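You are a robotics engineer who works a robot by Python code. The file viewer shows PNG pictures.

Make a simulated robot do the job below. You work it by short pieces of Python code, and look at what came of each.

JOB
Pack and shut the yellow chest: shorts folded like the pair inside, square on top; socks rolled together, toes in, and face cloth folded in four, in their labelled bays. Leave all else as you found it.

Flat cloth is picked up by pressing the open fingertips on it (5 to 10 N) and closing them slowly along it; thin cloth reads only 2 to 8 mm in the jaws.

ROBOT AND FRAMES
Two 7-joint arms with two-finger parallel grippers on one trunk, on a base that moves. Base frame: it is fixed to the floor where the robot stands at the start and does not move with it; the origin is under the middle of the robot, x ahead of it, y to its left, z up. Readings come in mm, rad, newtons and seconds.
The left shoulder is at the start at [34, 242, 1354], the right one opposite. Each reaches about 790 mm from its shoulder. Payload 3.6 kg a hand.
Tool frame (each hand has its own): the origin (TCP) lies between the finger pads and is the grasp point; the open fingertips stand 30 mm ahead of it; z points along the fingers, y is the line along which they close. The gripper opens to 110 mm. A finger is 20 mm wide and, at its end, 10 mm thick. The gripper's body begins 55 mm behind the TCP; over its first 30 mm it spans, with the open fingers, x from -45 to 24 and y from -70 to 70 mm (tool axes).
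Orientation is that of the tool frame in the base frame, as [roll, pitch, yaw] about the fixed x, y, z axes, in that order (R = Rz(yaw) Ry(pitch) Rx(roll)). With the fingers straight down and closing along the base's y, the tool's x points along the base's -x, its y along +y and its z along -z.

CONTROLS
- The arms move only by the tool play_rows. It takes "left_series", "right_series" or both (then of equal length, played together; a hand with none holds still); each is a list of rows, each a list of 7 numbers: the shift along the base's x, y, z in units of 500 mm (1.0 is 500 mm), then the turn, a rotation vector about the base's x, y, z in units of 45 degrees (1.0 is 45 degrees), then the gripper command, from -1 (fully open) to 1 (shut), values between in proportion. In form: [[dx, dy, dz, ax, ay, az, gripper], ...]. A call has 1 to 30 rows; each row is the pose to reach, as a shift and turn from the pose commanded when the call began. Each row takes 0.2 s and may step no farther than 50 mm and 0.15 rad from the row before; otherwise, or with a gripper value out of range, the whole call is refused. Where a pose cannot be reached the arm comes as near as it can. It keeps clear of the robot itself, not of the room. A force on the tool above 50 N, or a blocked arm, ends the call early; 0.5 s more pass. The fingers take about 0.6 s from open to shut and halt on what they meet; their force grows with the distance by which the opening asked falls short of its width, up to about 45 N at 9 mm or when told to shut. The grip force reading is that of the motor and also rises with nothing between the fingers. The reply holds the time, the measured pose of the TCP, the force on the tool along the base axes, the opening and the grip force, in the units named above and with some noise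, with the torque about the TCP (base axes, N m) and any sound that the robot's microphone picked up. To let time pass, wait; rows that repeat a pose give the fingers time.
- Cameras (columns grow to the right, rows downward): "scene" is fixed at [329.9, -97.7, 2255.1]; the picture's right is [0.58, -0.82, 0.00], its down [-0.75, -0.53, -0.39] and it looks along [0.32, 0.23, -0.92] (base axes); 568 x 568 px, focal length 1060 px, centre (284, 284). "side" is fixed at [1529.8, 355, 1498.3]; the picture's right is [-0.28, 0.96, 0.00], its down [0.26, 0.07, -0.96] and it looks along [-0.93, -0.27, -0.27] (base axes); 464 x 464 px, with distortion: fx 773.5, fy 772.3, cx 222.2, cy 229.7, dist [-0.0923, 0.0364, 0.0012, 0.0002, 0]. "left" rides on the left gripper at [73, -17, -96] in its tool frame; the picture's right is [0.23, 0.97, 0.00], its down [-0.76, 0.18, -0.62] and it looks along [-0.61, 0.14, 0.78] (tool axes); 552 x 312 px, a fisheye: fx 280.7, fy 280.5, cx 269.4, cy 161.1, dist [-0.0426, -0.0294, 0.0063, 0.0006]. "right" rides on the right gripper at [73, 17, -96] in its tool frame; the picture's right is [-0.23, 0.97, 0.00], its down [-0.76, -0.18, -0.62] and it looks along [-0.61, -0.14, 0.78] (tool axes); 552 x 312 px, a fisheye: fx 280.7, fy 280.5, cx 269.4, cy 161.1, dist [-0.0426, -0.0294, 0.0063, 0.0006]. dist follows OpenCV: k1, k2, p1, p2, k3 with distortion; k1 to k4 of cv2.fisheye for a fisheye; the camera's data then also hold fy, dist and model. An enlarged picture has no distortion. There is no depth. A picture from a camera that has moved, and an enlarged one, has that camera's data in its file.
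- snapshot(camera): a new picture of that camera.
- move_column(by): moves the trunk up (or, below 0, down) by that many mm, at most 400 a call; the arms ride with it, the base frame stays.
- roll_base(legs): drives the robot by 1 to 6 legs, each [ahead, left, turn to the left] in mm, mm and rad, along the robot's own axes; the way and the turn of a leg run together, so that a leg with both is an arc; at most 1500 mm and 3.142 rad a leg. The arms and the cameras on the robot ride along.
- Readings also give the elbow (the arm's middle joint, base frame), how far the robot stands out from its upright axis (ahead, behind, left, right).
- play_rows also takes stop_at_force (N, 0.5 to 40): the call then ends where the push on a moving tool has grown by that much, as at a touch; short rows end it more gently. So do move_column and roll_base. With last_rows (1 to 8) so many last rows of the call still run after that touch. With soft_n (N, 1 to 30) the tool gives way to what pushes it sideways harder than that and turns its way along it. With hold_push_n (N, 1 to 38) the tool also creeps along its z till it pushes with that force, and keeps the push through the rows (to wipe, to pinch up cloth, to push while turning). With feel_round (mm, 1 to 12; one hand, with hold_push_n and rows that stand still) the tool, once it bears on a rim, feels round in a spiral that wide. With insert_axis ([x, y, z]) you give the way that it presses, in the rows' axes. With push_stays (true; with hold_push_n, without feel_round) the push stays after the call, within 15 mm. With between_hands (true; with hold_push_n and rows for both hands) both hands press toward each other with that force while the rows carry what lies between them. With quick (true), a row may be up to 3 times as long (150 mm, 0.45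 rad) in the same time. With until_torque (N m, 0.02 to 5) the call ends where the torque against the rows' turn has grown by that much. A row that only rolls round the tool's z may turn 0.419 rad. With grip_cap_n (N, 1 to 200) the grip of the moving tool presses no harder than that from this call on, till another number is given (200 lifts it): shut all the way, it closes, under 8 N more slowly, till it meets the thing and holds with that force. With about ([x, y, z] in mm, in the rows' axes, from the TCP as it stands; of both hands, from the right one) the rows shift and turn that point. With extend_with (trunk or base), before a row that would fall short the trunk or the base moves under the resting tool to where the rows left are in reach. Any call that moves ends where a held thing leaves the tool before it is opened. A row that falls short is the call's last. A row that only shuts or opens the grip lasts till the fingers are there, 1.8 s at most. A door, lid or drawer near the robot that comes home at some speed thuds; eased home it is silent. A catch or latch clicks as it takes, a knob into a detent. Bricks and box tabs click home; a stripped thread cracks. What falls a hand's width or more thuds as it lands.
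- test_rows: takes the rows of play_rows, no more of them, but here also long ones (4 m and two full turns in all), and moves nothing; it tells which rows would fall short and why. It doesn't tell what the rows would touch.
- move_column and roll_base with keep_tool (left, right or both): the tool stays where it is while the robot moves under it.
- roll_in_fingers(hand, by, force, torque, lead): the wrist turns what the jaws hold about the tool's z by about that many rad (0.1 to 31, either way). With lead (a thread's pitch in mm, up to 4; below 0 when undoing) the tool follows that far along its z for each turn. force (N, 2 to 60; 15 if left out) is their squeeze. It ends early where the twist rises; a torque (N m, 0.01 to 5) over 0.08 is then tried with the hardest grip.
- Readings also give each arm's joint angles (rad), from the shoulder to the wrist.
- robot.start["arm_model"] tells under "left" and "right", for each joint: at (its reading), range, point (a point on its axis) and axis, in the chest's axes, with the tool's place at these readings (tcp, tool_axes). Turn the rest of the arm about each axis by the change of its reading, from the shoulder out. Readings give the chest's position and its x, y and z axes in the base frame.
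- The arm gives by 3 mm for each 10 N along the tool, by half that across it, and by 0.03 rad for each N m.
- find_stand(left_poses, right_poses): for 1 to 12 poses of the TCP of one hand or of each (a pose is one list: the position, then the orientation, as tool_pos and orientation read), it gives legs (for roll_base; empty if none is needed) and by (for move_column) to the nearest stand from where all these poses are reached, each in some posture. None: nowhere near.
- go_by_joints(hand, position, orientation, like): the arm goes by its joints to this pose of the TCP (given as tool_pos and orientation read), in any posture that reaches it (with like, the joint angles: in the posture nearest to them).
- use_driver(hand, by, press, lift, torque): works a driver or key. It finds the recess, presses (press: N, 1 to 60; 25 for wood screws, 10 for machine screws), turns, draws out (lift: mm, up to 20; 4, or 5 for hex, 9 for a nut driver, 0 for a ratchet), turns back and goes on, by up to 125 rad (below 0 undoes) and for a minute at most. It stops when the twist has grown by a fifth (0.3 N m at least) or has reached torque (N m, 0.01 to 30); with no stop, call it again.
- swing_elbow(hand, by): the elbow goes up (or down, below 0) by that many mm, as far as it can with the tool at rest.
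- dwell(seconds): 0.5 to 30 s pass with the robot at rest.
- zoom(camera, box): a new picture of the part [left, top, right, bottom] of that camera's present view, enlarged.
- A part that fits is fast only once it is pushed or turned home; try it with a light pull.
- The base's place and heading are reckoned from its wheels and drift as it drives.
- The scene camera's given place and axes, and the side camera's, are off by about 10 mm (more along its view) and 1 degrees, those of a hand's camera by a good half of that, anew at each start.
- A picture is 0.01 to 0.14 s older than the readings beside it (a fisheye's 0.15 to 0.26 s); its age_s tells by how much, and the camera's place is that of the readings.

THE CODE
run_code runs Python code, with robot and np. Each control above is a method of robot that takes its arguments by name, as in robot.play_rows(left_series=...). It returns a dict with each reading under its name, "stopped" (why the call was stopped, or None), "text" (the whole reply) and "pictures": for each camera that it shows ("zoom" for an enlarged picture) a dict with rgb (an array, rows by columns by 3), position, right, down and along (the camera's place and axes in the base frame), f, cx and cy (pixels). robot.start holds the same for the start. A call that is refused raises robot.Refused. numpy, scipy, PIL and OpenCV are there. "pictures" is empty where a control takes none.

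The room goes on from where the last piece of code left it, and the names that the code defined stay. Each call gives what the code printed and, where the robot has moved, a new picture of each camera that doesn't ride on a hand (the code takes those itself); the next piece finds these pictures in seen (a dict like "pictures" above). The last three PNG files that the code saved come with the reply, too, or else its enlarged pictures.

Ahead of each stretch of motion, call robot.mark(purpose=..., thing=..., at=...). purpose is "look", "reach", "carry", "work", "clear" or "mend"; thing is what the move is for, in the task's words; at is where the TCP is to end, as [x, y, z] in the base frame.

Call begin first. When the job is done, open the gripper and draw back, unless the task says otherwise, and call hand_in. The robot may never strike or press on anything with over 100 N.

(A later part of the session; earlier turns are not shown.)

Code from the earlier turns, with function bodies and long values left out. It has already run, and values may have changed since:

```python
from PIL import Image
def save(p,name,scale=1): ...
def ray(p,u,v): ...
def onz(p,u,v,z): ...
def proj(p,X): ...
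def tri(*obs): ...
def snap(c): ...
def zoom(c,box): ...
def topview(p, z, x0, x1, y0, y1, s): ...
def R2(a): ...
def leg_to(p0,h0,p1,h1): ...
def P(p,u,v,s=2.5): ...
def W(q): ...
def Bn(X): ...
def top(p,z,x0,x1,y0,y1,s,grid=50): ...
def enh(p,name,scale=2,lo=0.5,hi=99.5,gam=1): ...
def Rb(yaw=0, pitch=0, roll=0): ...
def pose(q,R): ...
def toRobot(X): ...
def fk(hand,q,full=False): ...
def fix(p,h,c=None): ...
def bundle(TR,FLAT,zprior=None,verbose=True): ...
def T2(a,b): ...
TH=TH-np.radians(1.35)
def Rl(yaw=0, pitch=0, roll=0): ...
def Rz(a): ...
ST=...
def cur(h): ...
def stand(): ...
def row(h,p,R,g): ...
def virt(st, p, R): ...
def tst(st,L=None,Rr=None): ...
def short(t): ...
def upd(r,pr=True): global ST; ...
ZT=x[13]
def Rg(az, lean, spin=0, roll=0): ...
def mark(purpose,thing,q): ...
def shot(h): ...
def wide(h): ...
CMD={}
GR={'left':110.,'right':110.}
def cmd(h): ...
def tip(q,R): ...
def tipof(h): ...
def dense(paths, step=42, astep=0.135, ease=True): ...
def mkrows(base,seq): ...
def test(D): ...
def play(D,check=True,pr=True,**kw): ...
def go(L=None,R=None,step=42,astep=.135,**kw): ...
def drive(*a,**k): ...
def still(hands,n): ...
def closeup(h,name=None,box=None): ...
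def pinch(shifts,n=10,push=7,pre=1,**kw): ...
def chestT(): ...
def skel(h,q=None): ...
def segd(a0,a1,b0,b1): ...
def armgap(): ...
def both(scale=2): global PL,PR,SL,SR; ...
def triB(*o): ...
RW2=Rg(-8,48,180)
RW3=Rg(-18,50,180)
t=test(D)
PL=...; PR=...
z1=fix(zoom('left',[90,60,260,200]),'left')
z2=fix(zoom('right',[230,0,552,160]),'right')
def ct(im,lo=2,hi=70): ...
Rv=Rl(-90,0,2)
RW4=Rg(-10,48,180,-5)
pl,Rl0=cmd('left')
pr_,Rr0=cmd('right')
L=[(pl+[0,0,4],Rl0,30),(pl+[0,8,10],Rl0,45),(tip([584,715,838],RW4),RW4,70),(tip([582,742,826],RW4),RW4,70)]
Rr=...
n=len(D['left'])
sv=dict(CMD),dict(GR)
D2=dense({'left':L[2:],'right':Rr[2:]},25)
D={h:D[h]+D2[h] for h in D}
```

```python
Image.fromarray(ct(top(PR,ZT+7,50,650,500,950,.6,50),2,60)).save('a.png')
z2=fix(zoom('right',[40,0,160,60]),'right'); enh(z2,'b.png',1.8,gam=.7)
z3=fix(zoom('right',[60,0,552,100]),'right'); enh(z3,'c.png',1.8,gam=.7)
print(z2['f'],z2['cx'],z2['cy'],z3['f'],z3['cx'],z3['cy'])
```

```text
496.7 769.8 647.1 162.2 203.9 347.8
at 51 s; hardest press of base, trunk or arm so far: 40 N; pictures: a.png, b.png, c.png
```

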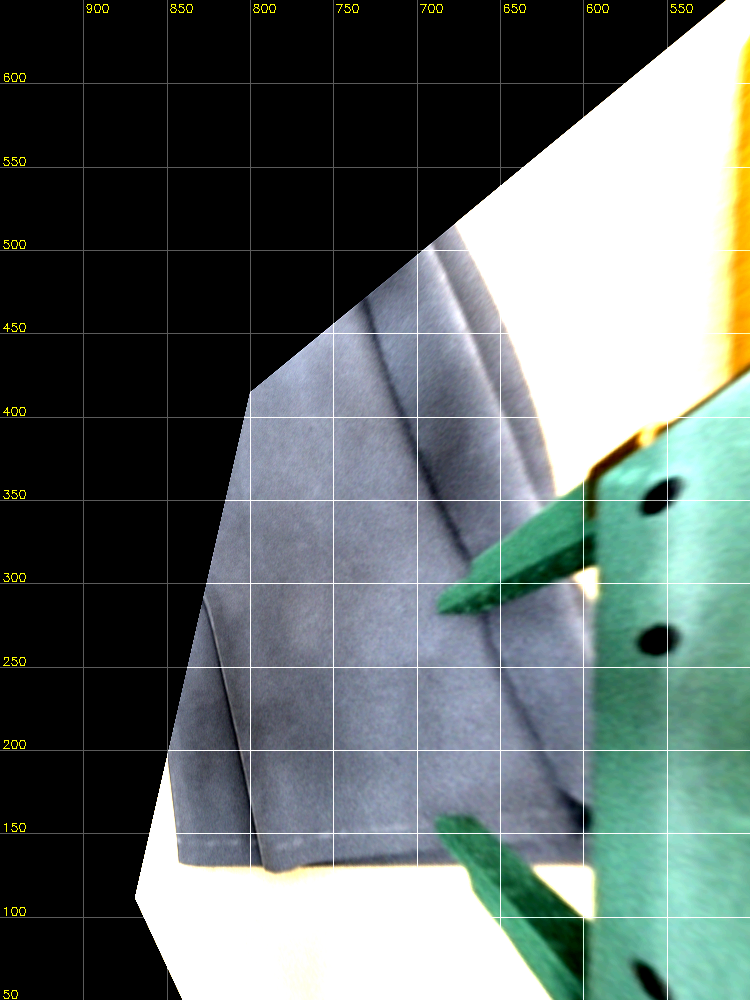

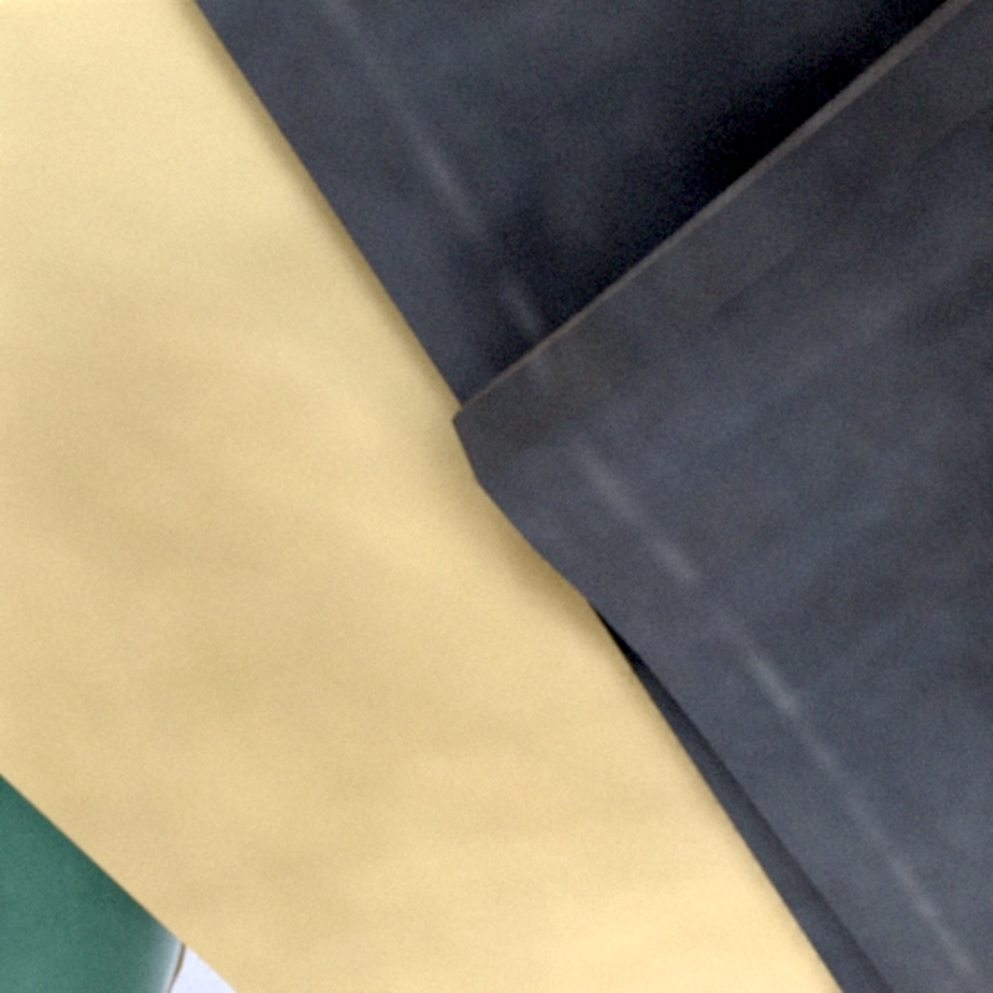

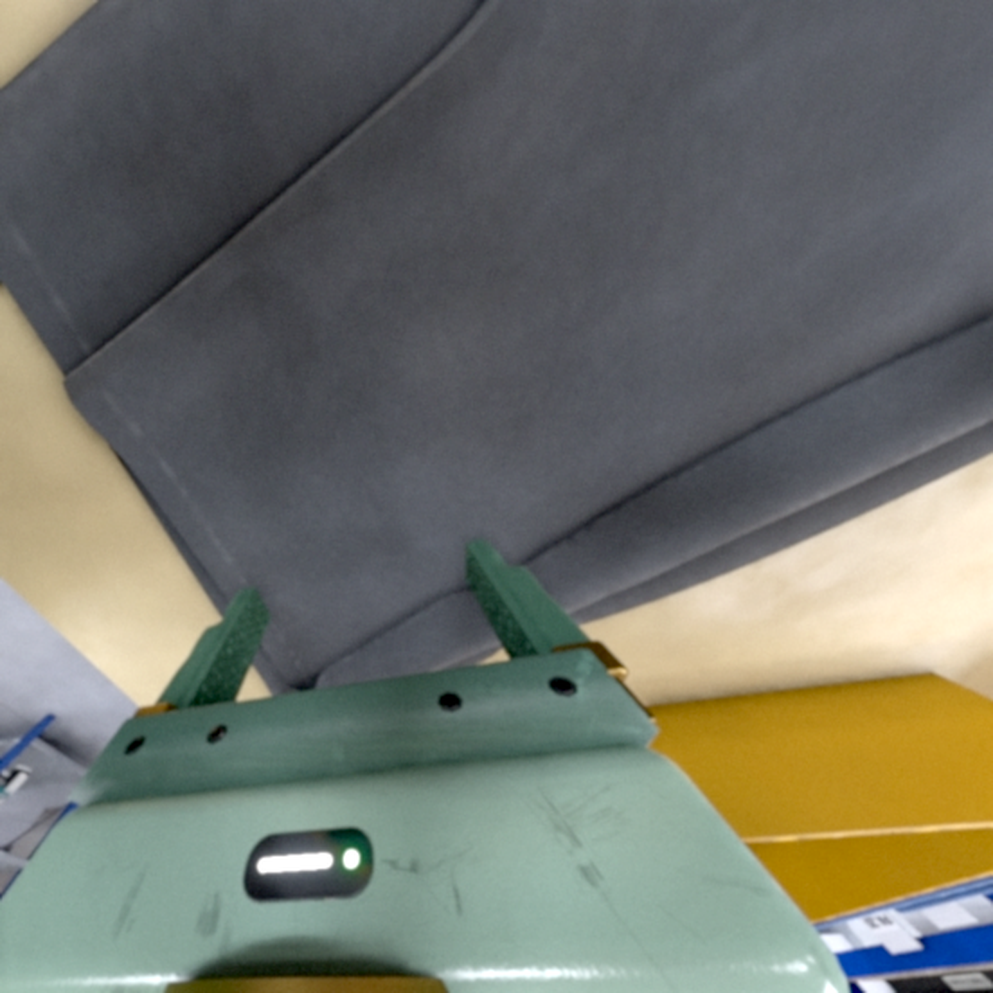

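```python
Rd=Rl(-78,0,0); RW5=Rg(-12,40,180)
L=[(tip([565,790,838],Rg(-11,44,180,-2)),Rg(-11,44,180,-2),40),(tip([545,838,824],RW5),RW5,6)]
Rr=[(tip([220,745,828],Rl(-84,0,1)),Rl(-84,0,1),104),(tip([216,794,812],Rd),Rd,104)]
mark('mend','shorts, slide the top half square',Rr[-1][0])
r=go(L,Rr,step=25); print(armgap())
if r:
    r=play(still(['left','right'],6),check=False,hold_push_n=2.5)
    print(tipof('left'),tipof('right'),armgap()); both()
```

```text
t=52.8 stand [-220.2, 862.6, -12.7, 1055.6]
  left [525.7, 841.1, 846.6] z [0.632, -0.133, -0.764] x [0.75, -0.16, 0.65] F [0.2, -0.5, -0.1] T [0.12, -0.02, 0.01] w 6.5 gf 0.1 q [1.9, 0.44, -1.82, 1.38, -2.48, 1.17, 0.88] elb [261.0, 1110.0, 1054.0]
  right [215.5, 794.0, 842.2] z [-0.005, -0.001, -1.0] x [-0.21, 0.98, 0.0] F [-0.1, -0.4, 0.2] T [0.05, -0.03, 0.0] w 103.7 gf 0.1 q [1.92, 0.14, -1.69, 1.8, -2.07, 1.75, -0.89] elb [146.0, 515.0, 1066.0]
  >> left joints allow a turn about the tool's z of: [4.189, -2.443] | right joints allow a turn about the tool's z of: [4.363, -2.094] | hardest press of base, trunk or arm so far: 40 N | stops so far: 1
200.4152559639972
t=54.8 stand [-220.3, 862.7, -12.7, 1055.6]
  left [529.1, 840.8, 843.2] z [0.632, -0.133, -0.764] x [0.75, -0.16, 0.65] F [0.1, -0.8, 0.1] T [0.15, 0.0, 0.04] w 6.5 gf 0.1 q [1.89, 0.44, -1.82, 1.35, -2.47, 1.16, 0.88] elb [262.0, 1107.0, 1052.0]
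  right [215.0, 793.5, 837.3] z [-0.004, 0.001, -1.0] x [-0.21, 0.98, 0.0] F [0.1, -0.1, 0.2] T [-0.01, 0.01, 0.01] w 103.7 gf 0.1 q [1.92, 0.14, -1.69, 1.8, -2.08, 1.74, -0.88] elb [146.0, 514.0, 1063.0]
  >> left joints allow a turn about the tool's z of: [4.189, -2.443] | right joints allow a turn about the tool's z of: [4.363, -2.094] | hardest press of base, trunk or arm so far: 40 N | stops so far: 1
[548.01966249 836.84584734 820.29358114] [214.84707979 793.54118176 807.30025361] 203.59357940034963
at 55 s; hardest press of base, trunk or arm so far: 40 N; pictures: scene, side, w.png, left.png, right.png
```

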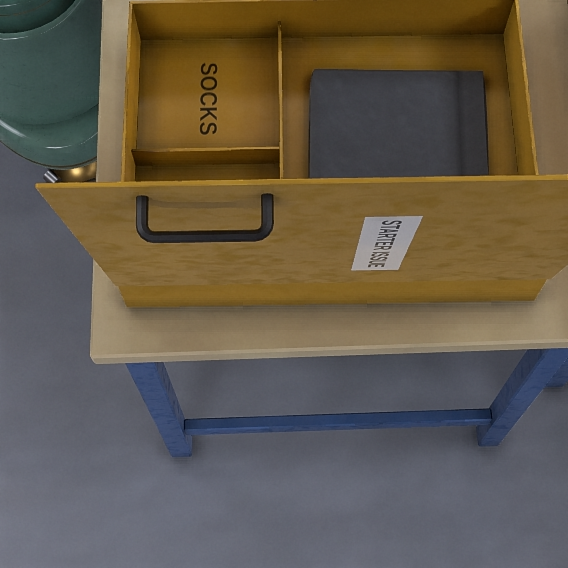

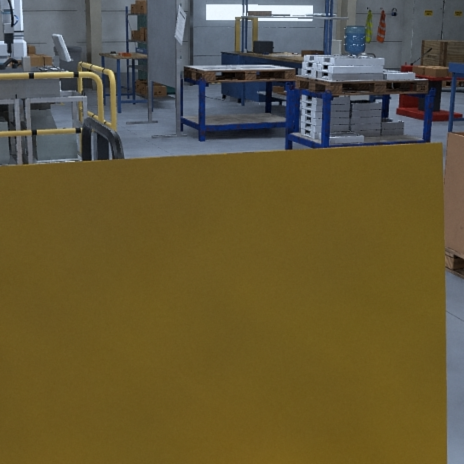

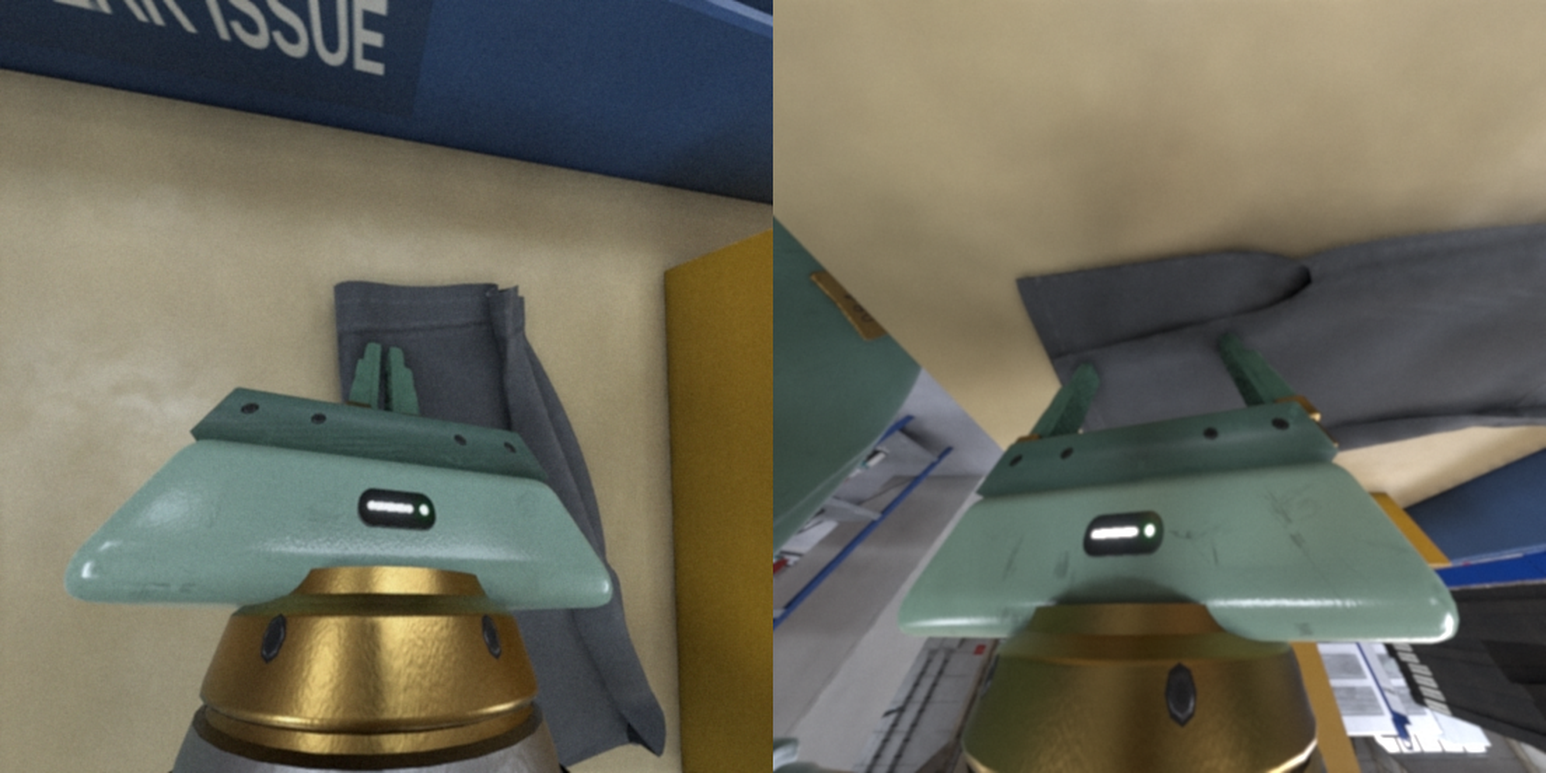

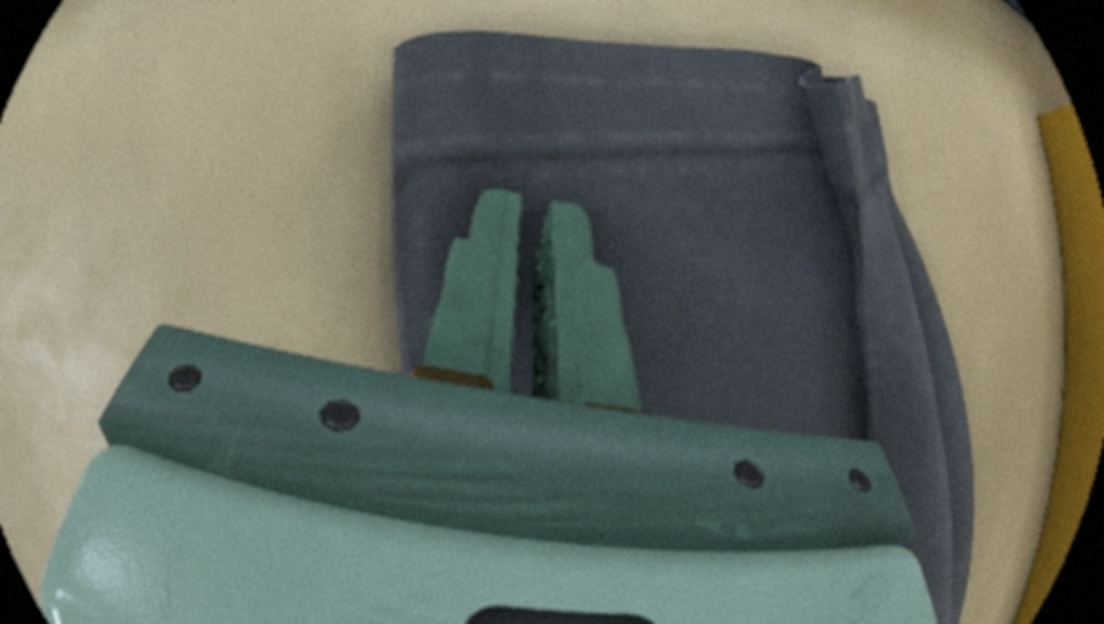

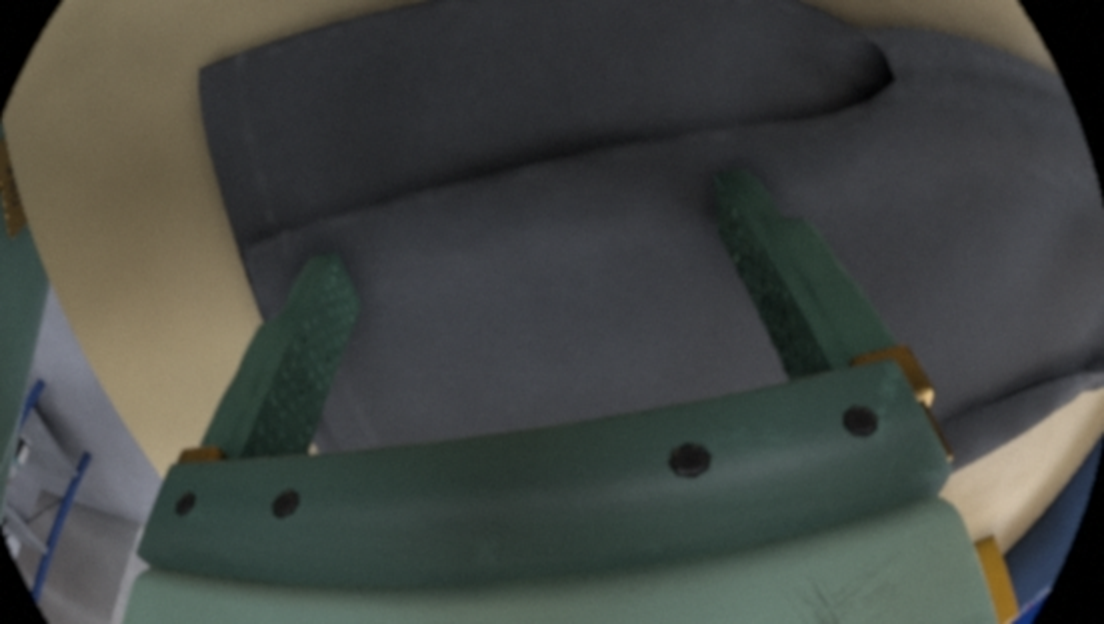

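```python
def F(h): return Rz(-TH)@np.array(ST[h+'_wrist_force'])
def touch(dz,f=2.0,tries=4):
    # dz: hand -> first step down; then small steps till each hand bears about f
    F0={h:F(h)[2] for h in dz}; step=dict(dz)
    for i in range(tries):
        D={h:[(cmd(h)[0]-[0,0,s*k],cmd(h)[1],GR[h]) for k in (.6,1)] for h,s in step.items()}
        r=play(D,check=False,pr=False)
        got={h:F(h)[2]-F0[h] for h in dz}; print({h:(tipof(h)[2].round(1),got[h].round(1)) for h in dz})
        step={h:(1.2 if got[h]<.5 else (f-got[h])/3.) for h in dz if got[h]<f*.7}
        if not step or r['stopped']: break
    return got
got=touch({'left':5.5,'right':2.6},f=2.0,tries=5)
```

```text
{'left': (np.float64(814.8), np.float64(1.5)), 'right': (np.float64(804.8), np.float64(0.0))}
{'left': (np.float64(814.6), np.float64(1.7)), 'right': (np.float64(804.5), np.float64(0.3))}
{'left': (np.float64(814.7), np.float64(1.4)), 'right': (np.float64(803.3), np.float64(1.6))}
at 57 s; hardest press of base, trunk or arm so far: 40 N; pictures: scene, side
```

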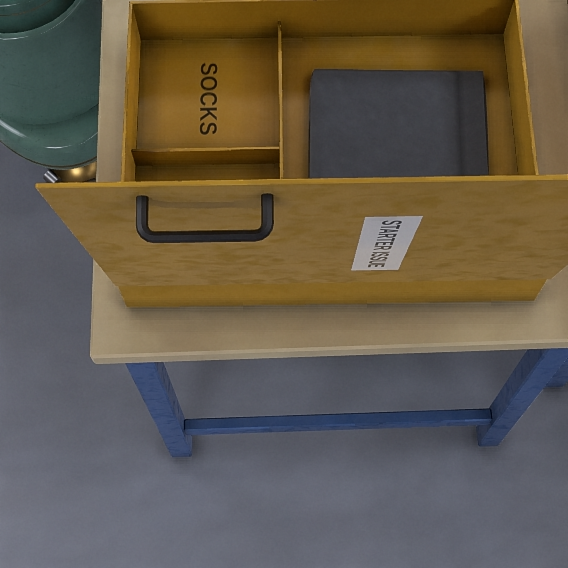

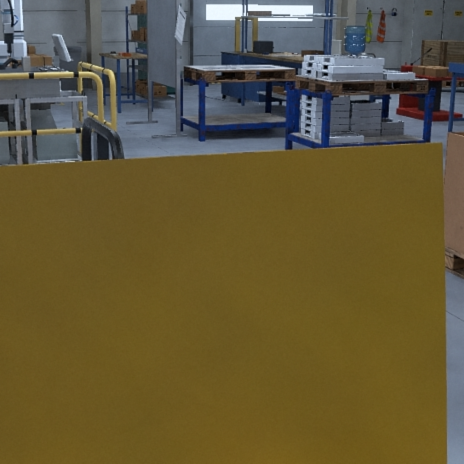

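```python
pl,Rl0=cmd('left'); pr_,Rr0=cmd('right')
L=[(pl+[0,22,0],Rl0)]; Rr=[(pr_+[-3,39,0],Rz(np.radians(-5))@Rr0)]
mark('mend','shorts, slide the top half square',Rr[-1][0])
r=go(L,Rr,step=8); print(tipof('left'),tipof('right'),armgap()); both()
Image.fromarray(np.hstack([ct(top(PL,ZT+5,50,650,500,950,.8,50),2,50),ct(top(PR,ZT+5,50,650,500,950,.8,50),2,50)])).save('a.png')
```

```text
t=58.9 stand [-220.3, 862.7, -12.7, 1055.7]
  left [528.7, 862.8, 837.3] z [0.632, -0.135, -0.764] x [0.75, -0.16, 0.65] F [0.2, -1.5, 2.4] T [0.08, 0.03, -0.01] w 5.9 gf 0.1 q [1.88, 0.5, -1.82, 1.4, -2.48, 1.14, 0.88] elb [259.0, 1128.0, 1048.0]
  right [211.6, 832.3, 833.5] z [-0.002, 0.002, -1.0] x [-0.13, 0.99, 0.0] F [0.3, -1.2, 1.5] T [-0.01, -0.01, 0.03] w 103.7 gf 0.1 q [1.89, 0.02, -1.68, 1.72, -2.09, 1.75, -0.76] elb [154.0, 550.0, 1056.0]
  >> left joints allow a turn about the tool's z of: [4.189, -2.443] | right joints allow a turn about the tool's z of: [4.189, -2.269] | hardest press of base, trunk or arm so far: 40 N | stops so far: 1
[547.69230529 858.78492216 814.39346236] [211.59476226 832.33483443 803.50009805] 196.8283621824203
at 59 s; hardest press of base, trunk or arm so far: 40 N; pictures: scene, side, left.png, right.png, a.png
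```

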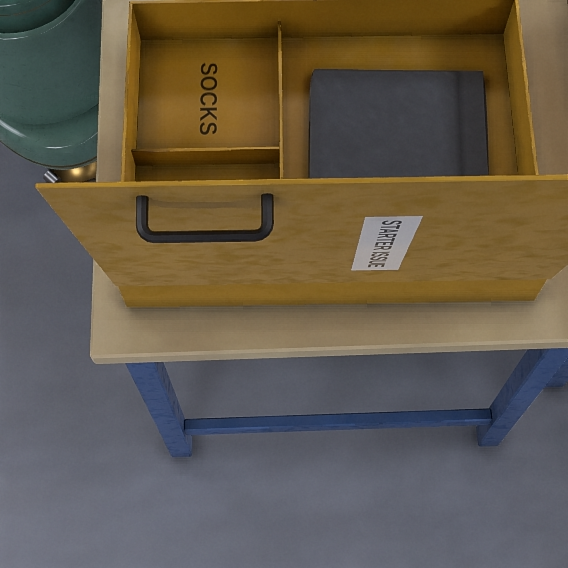

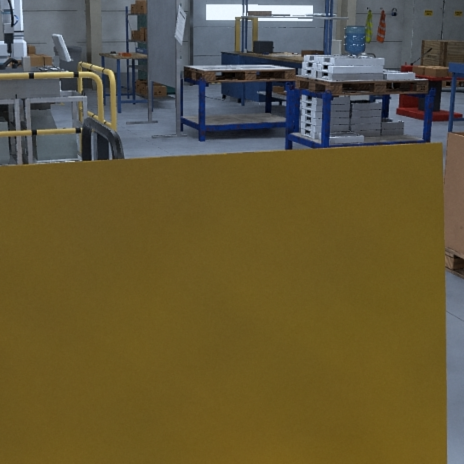

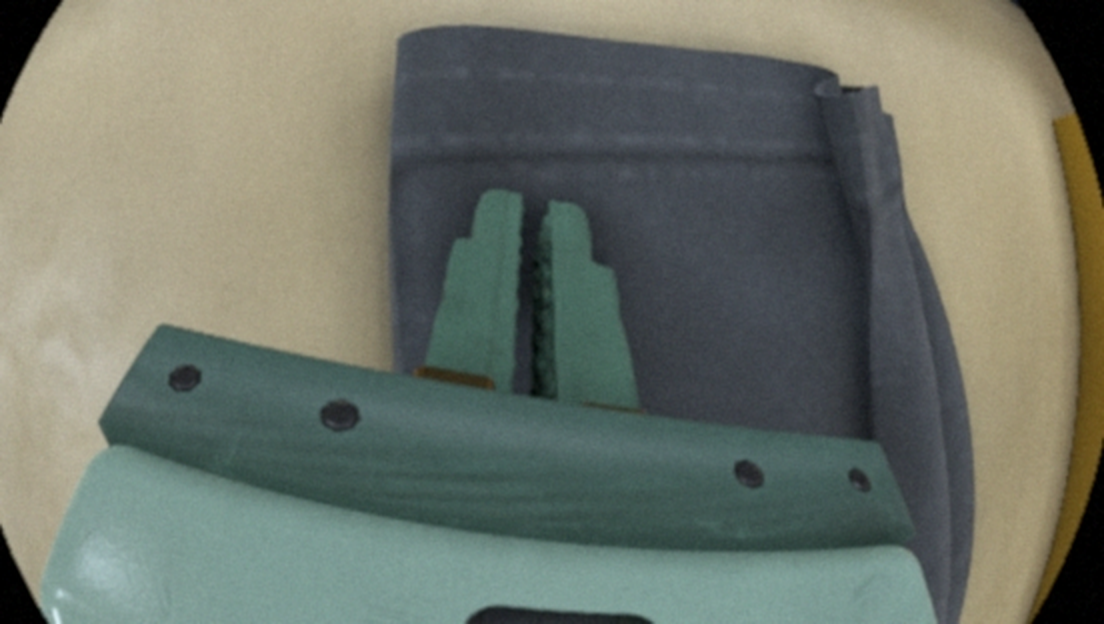

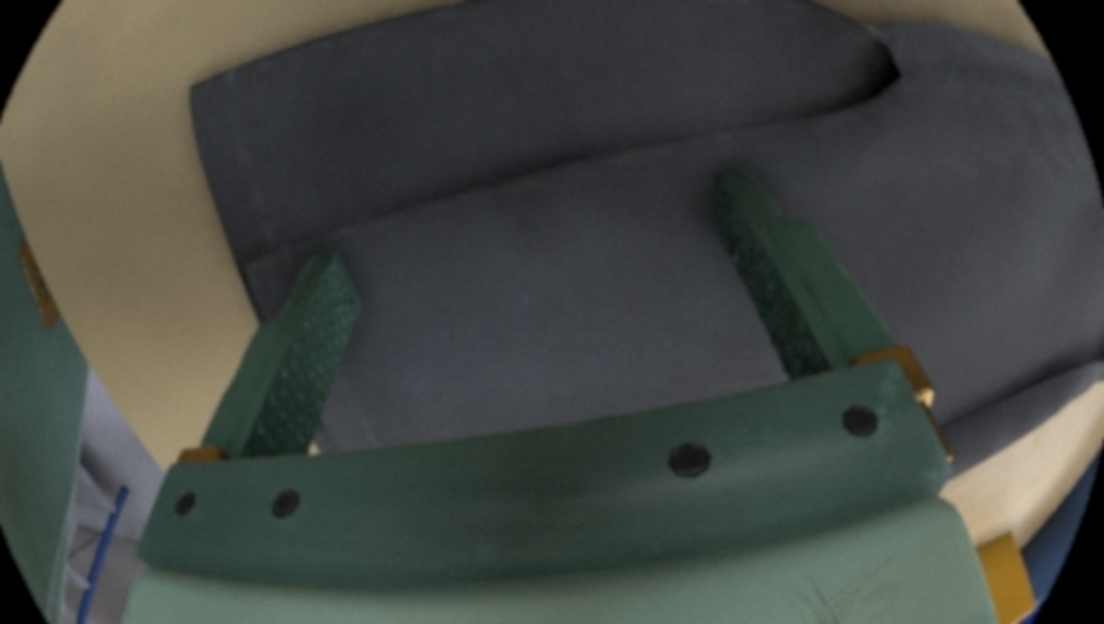

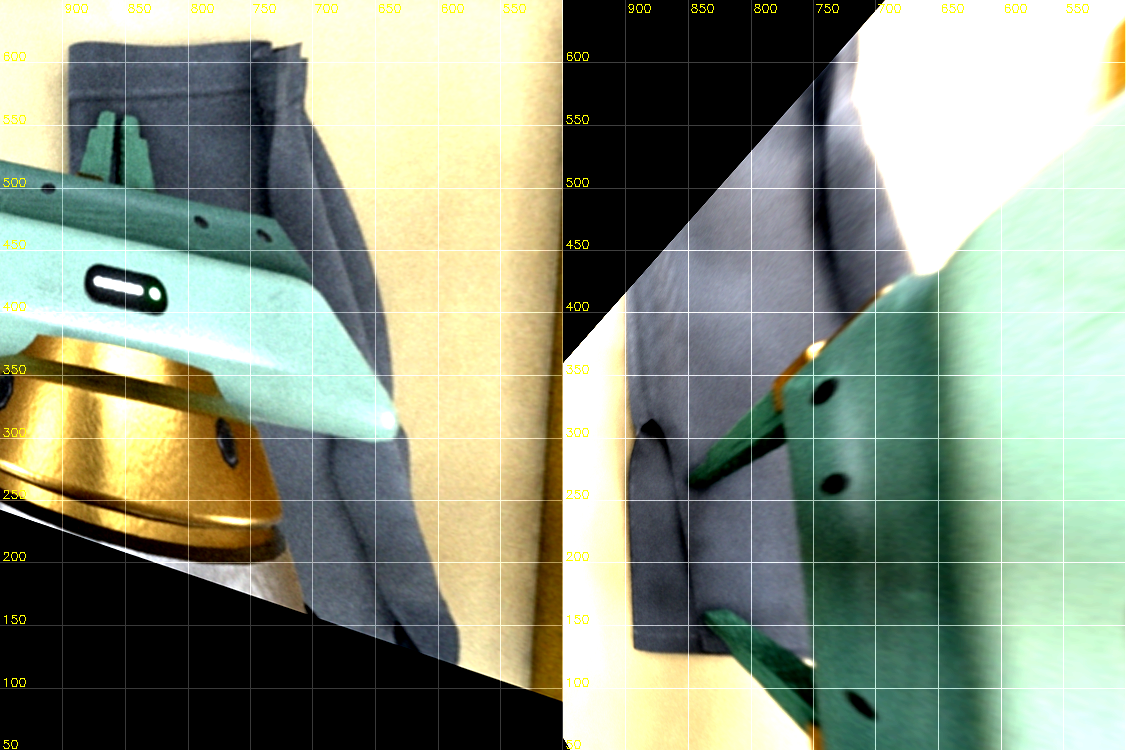

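```python
pl,Rl0=cmd('left'); pr_,Rr0=cmd('right')
Ra=Rl(-71,0,1.5); Rb_=Rl(-77,0,1.5)
L=[(pl-[0,0,.4],Rl0),(pl-[0,0,.6],Rl0),(pl-[0,0,.6],Rl0),(pl-[0,0,.6],Rl0)]
Rr=[(pr_+[0,0,10],Rr0),(tip([218,770,820],Rl(-76)),Rl(-76)),(tip([222,715,811],Ra),Ra),(tip([225,697,804.9],Ra),Ra)]
mark('mend','shorts, smooth the turned-back edge',tip([256,592,805],Rb_))
r=go(L,Rr,step=25)
z=fix(zoom('right',[100,30,450,260]),'right'); enh(z,'a.png',1.5,gam=.8)
if r and F('right')[2]<1.5:
    r=go(None,[(tip([256,592,804.9],Rb_),Rb_)],step=11)
    print(tipof('left'),tipof('right'),armgap()); 
    PL=wide('left'); PR=wide('right')
    Image.fromarray(np.hstack([PL['rgb'],PR['rgb']]).astype('uint8')).resize((1546,773),Image.LANCZOS).save('w.png')
    Image.fromarray(np.hstack([ct(top(PL,ZT+5,50,650,500,950,.8,50),2,50),ct(top(PR,ZT+5,50,650,500,950,.8,50),2,50)])).save('b.png')
```

```text
t=60.9 stand [-220.3, 862.7, -12.7, 1055.7]
  left [528.7, 862.7, 837.4] z [0.632, -0.133, -0.764] x [0.75, -0.16, 0.65] F [0.2, -1.1, 2.2] T [0.09, -0.0, -0.01] w 5.9 gf 0.1 q [1.88, 0.5, -1.82, 1.4, -2.48, 1.14, 0.88] elb [259.0, 1127.0, 1049.0]
  right [224.7, 695.8, 835.1] z [0.0, 0.032, -0.999] x [-0.33, 0.94, 0.03] F [-0.0, -0.4, 0.3] T [0.1, 0.03, -0.01] w 103.7 gf 0.1 q [1.95, 0.44, -1.74, 1.92, -2.04, 1.66, -1.15] elb [107.0, 429.0, 1070.0]
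  >> left joints allow a turn about the tool's z of: [4.189, -2.443] | right joints allow a turn about the tool's z of: [4.712, -1.92] | hardest press of base, trunk or arm so far: 40 N | stops so far: 1
t=63.4 stand [-220.3, 862.7, -12.7, 1055.7]
  left [528.8, 862.7, 837.3] z [0.632, -0.133, -0.764] x [0.75, -0.16, 0.65] F [0.2, -1.0, 2.3] T [0.09, 0.01, 0.0] w 5.9 gf 0.1 q [1.88, 0.5, -1.82, 1.4, -2.48, 1.14, 0.88] elb [259.0, 1127.0, 1049.0]
  right [256.0, 591.0, 834.8] z [0.002, 0.025, -1.0] x [-0.23, 0.97, 0.02] F [-0.1, 0.2, -0.4] T [-0.02, -0.01, 0.0] w 103.7 gf 0.1 q [1.98, 0.66, -1.8, 1.83, -2.0, 1.65, -1.36] elb [63.0, 376.0, 1074.0]
  >> right joints allow a turn about the tool's z of: [4.887, -1.745] | hardest press of base, trunk or arm so far: 40 N | stops so far: 1
[547.72685641 858.70389539 814.39358114] [256.08537888 591.70454107 804.80950406] 337.5732777708983
at 63 s; hardest press of base, trunk or arm so far: 40 N; pictures: scene, side, a.png, w.png, b.png
```

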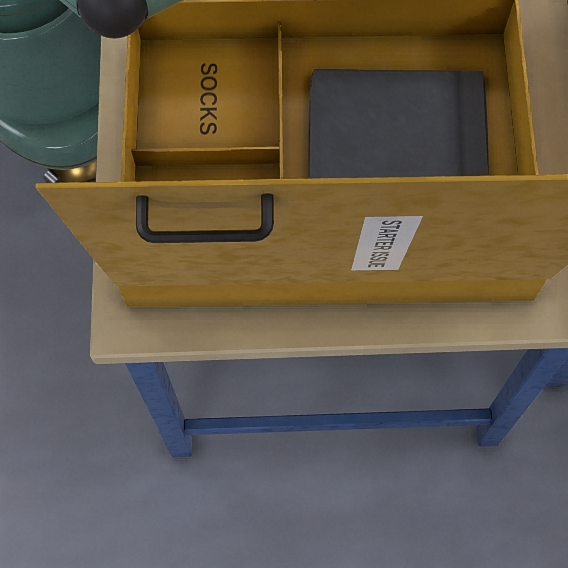

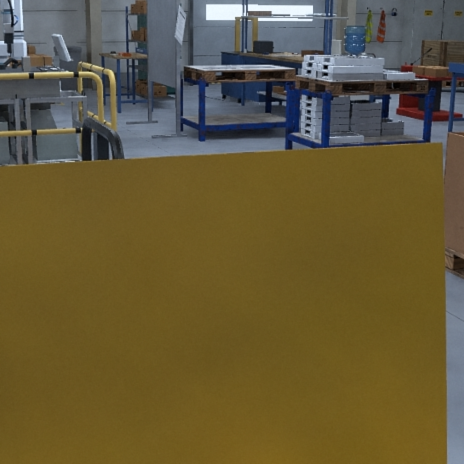

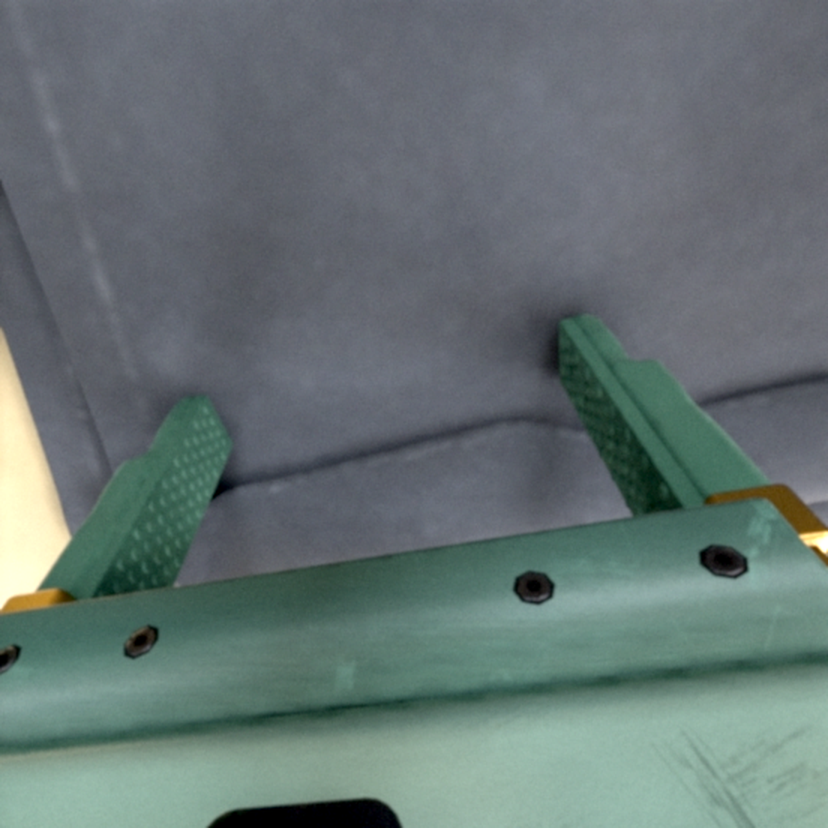

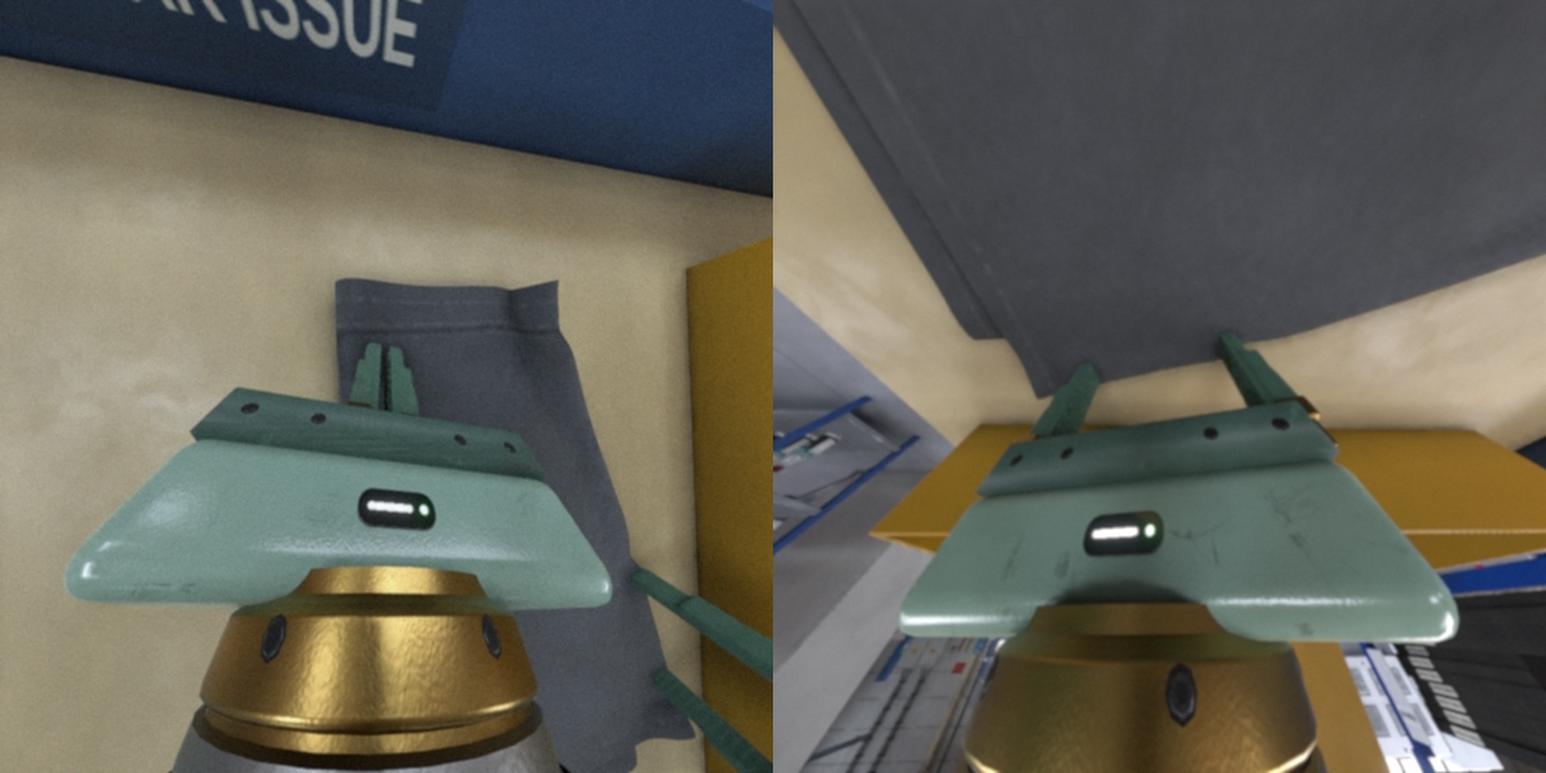

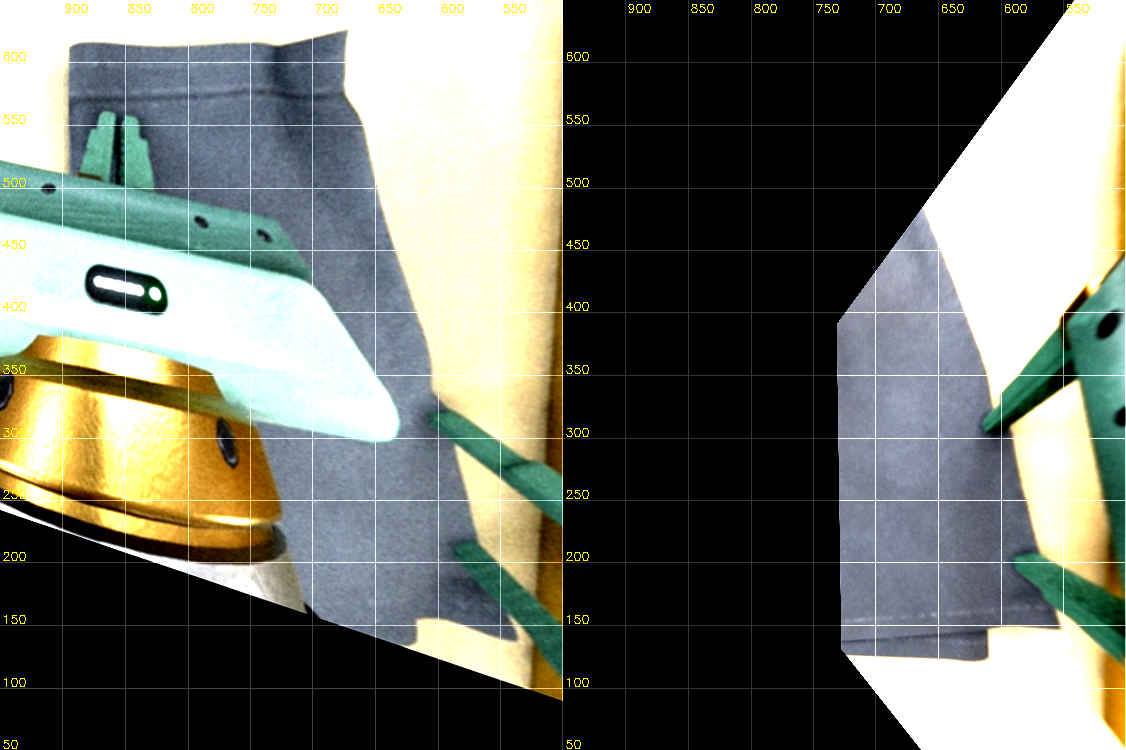

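```python
pl,Rl0=cmd('left'); pr_,Rr0=cmd('right')
RV=Rl(-90)
L=[(pl+[-4,0,25],Rl0,10),(tip([440,868,875],Rg(-5,18,220)),Rg(-5,18,220),35),(tip([335,876,862],RV),RV,48)]
Rr=[(pr_+[0,0,20],Rr0,104),(tip([295,620,860],Rl(-84)),Rl(-84),75),(tip([335,657,862],RV),RV,48)]
mark('reach','shorts, cross-fold line',Rr[-1][0])
r=go(L,Rr,step=35); print(armgap())
if r:
    PL=wide('left'); PR=wide('right')
    Image.fromarray(np.hstack([PL['rgb'],PR['rgb']]).astype('uint8')).resize((1546,773),Image.LANCZOS).save('w.png')
    Image.fromarray(np.hstack([ct(top(PL,ZT+3,50,680,500,980,.8,50),2,50),ct(top(PR,ZT+3,50,680,500,980,.8,50),2,50)])).save('b.png')
```

```text
t=67.4 stand [-220.3, 862.7, -12.7, 1055.6]
  left [335.0, 876.1, 891.3] z [-0.002, 0.001, -1.0] x [0.0, 1.0, 0.0] F [0.2, 0.1, -0.1] T [-0.0, 0.03, 0.0] w 48.9 gf 0.0 q [1.9, 0.58, -1.52, 1.74, -2.2, 2.01, 2.28] elb [252.0, 1152.0, 1062.0]
  right [335.1, 656.6, 891.5] z [0.001, -0.004, -1.0] x [-0.0, 1.0, -0.0] F [-0.4, -0.5, -0.4] T [0.06, -0.05, 0.01] w 47.0 gf 0.0 q [2.05, 0.32, -1.75, 1.41, -1.94, 1.79, -1.29] elb [122.0, 461.0, 1102.0]
  >> left joints allow a turn about the tool's z of: [5.411, -1.047] | right joints allow a turn about the tool's z of: [4.712, -1.745] | hardest press of base, trunk or arm so far: 40 N | stops so far: 1
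218.5396142758691
at 67 s; hardest press of base, trunk or arm so far: 40 N; pictures: scene, side, w.png, b.png
```

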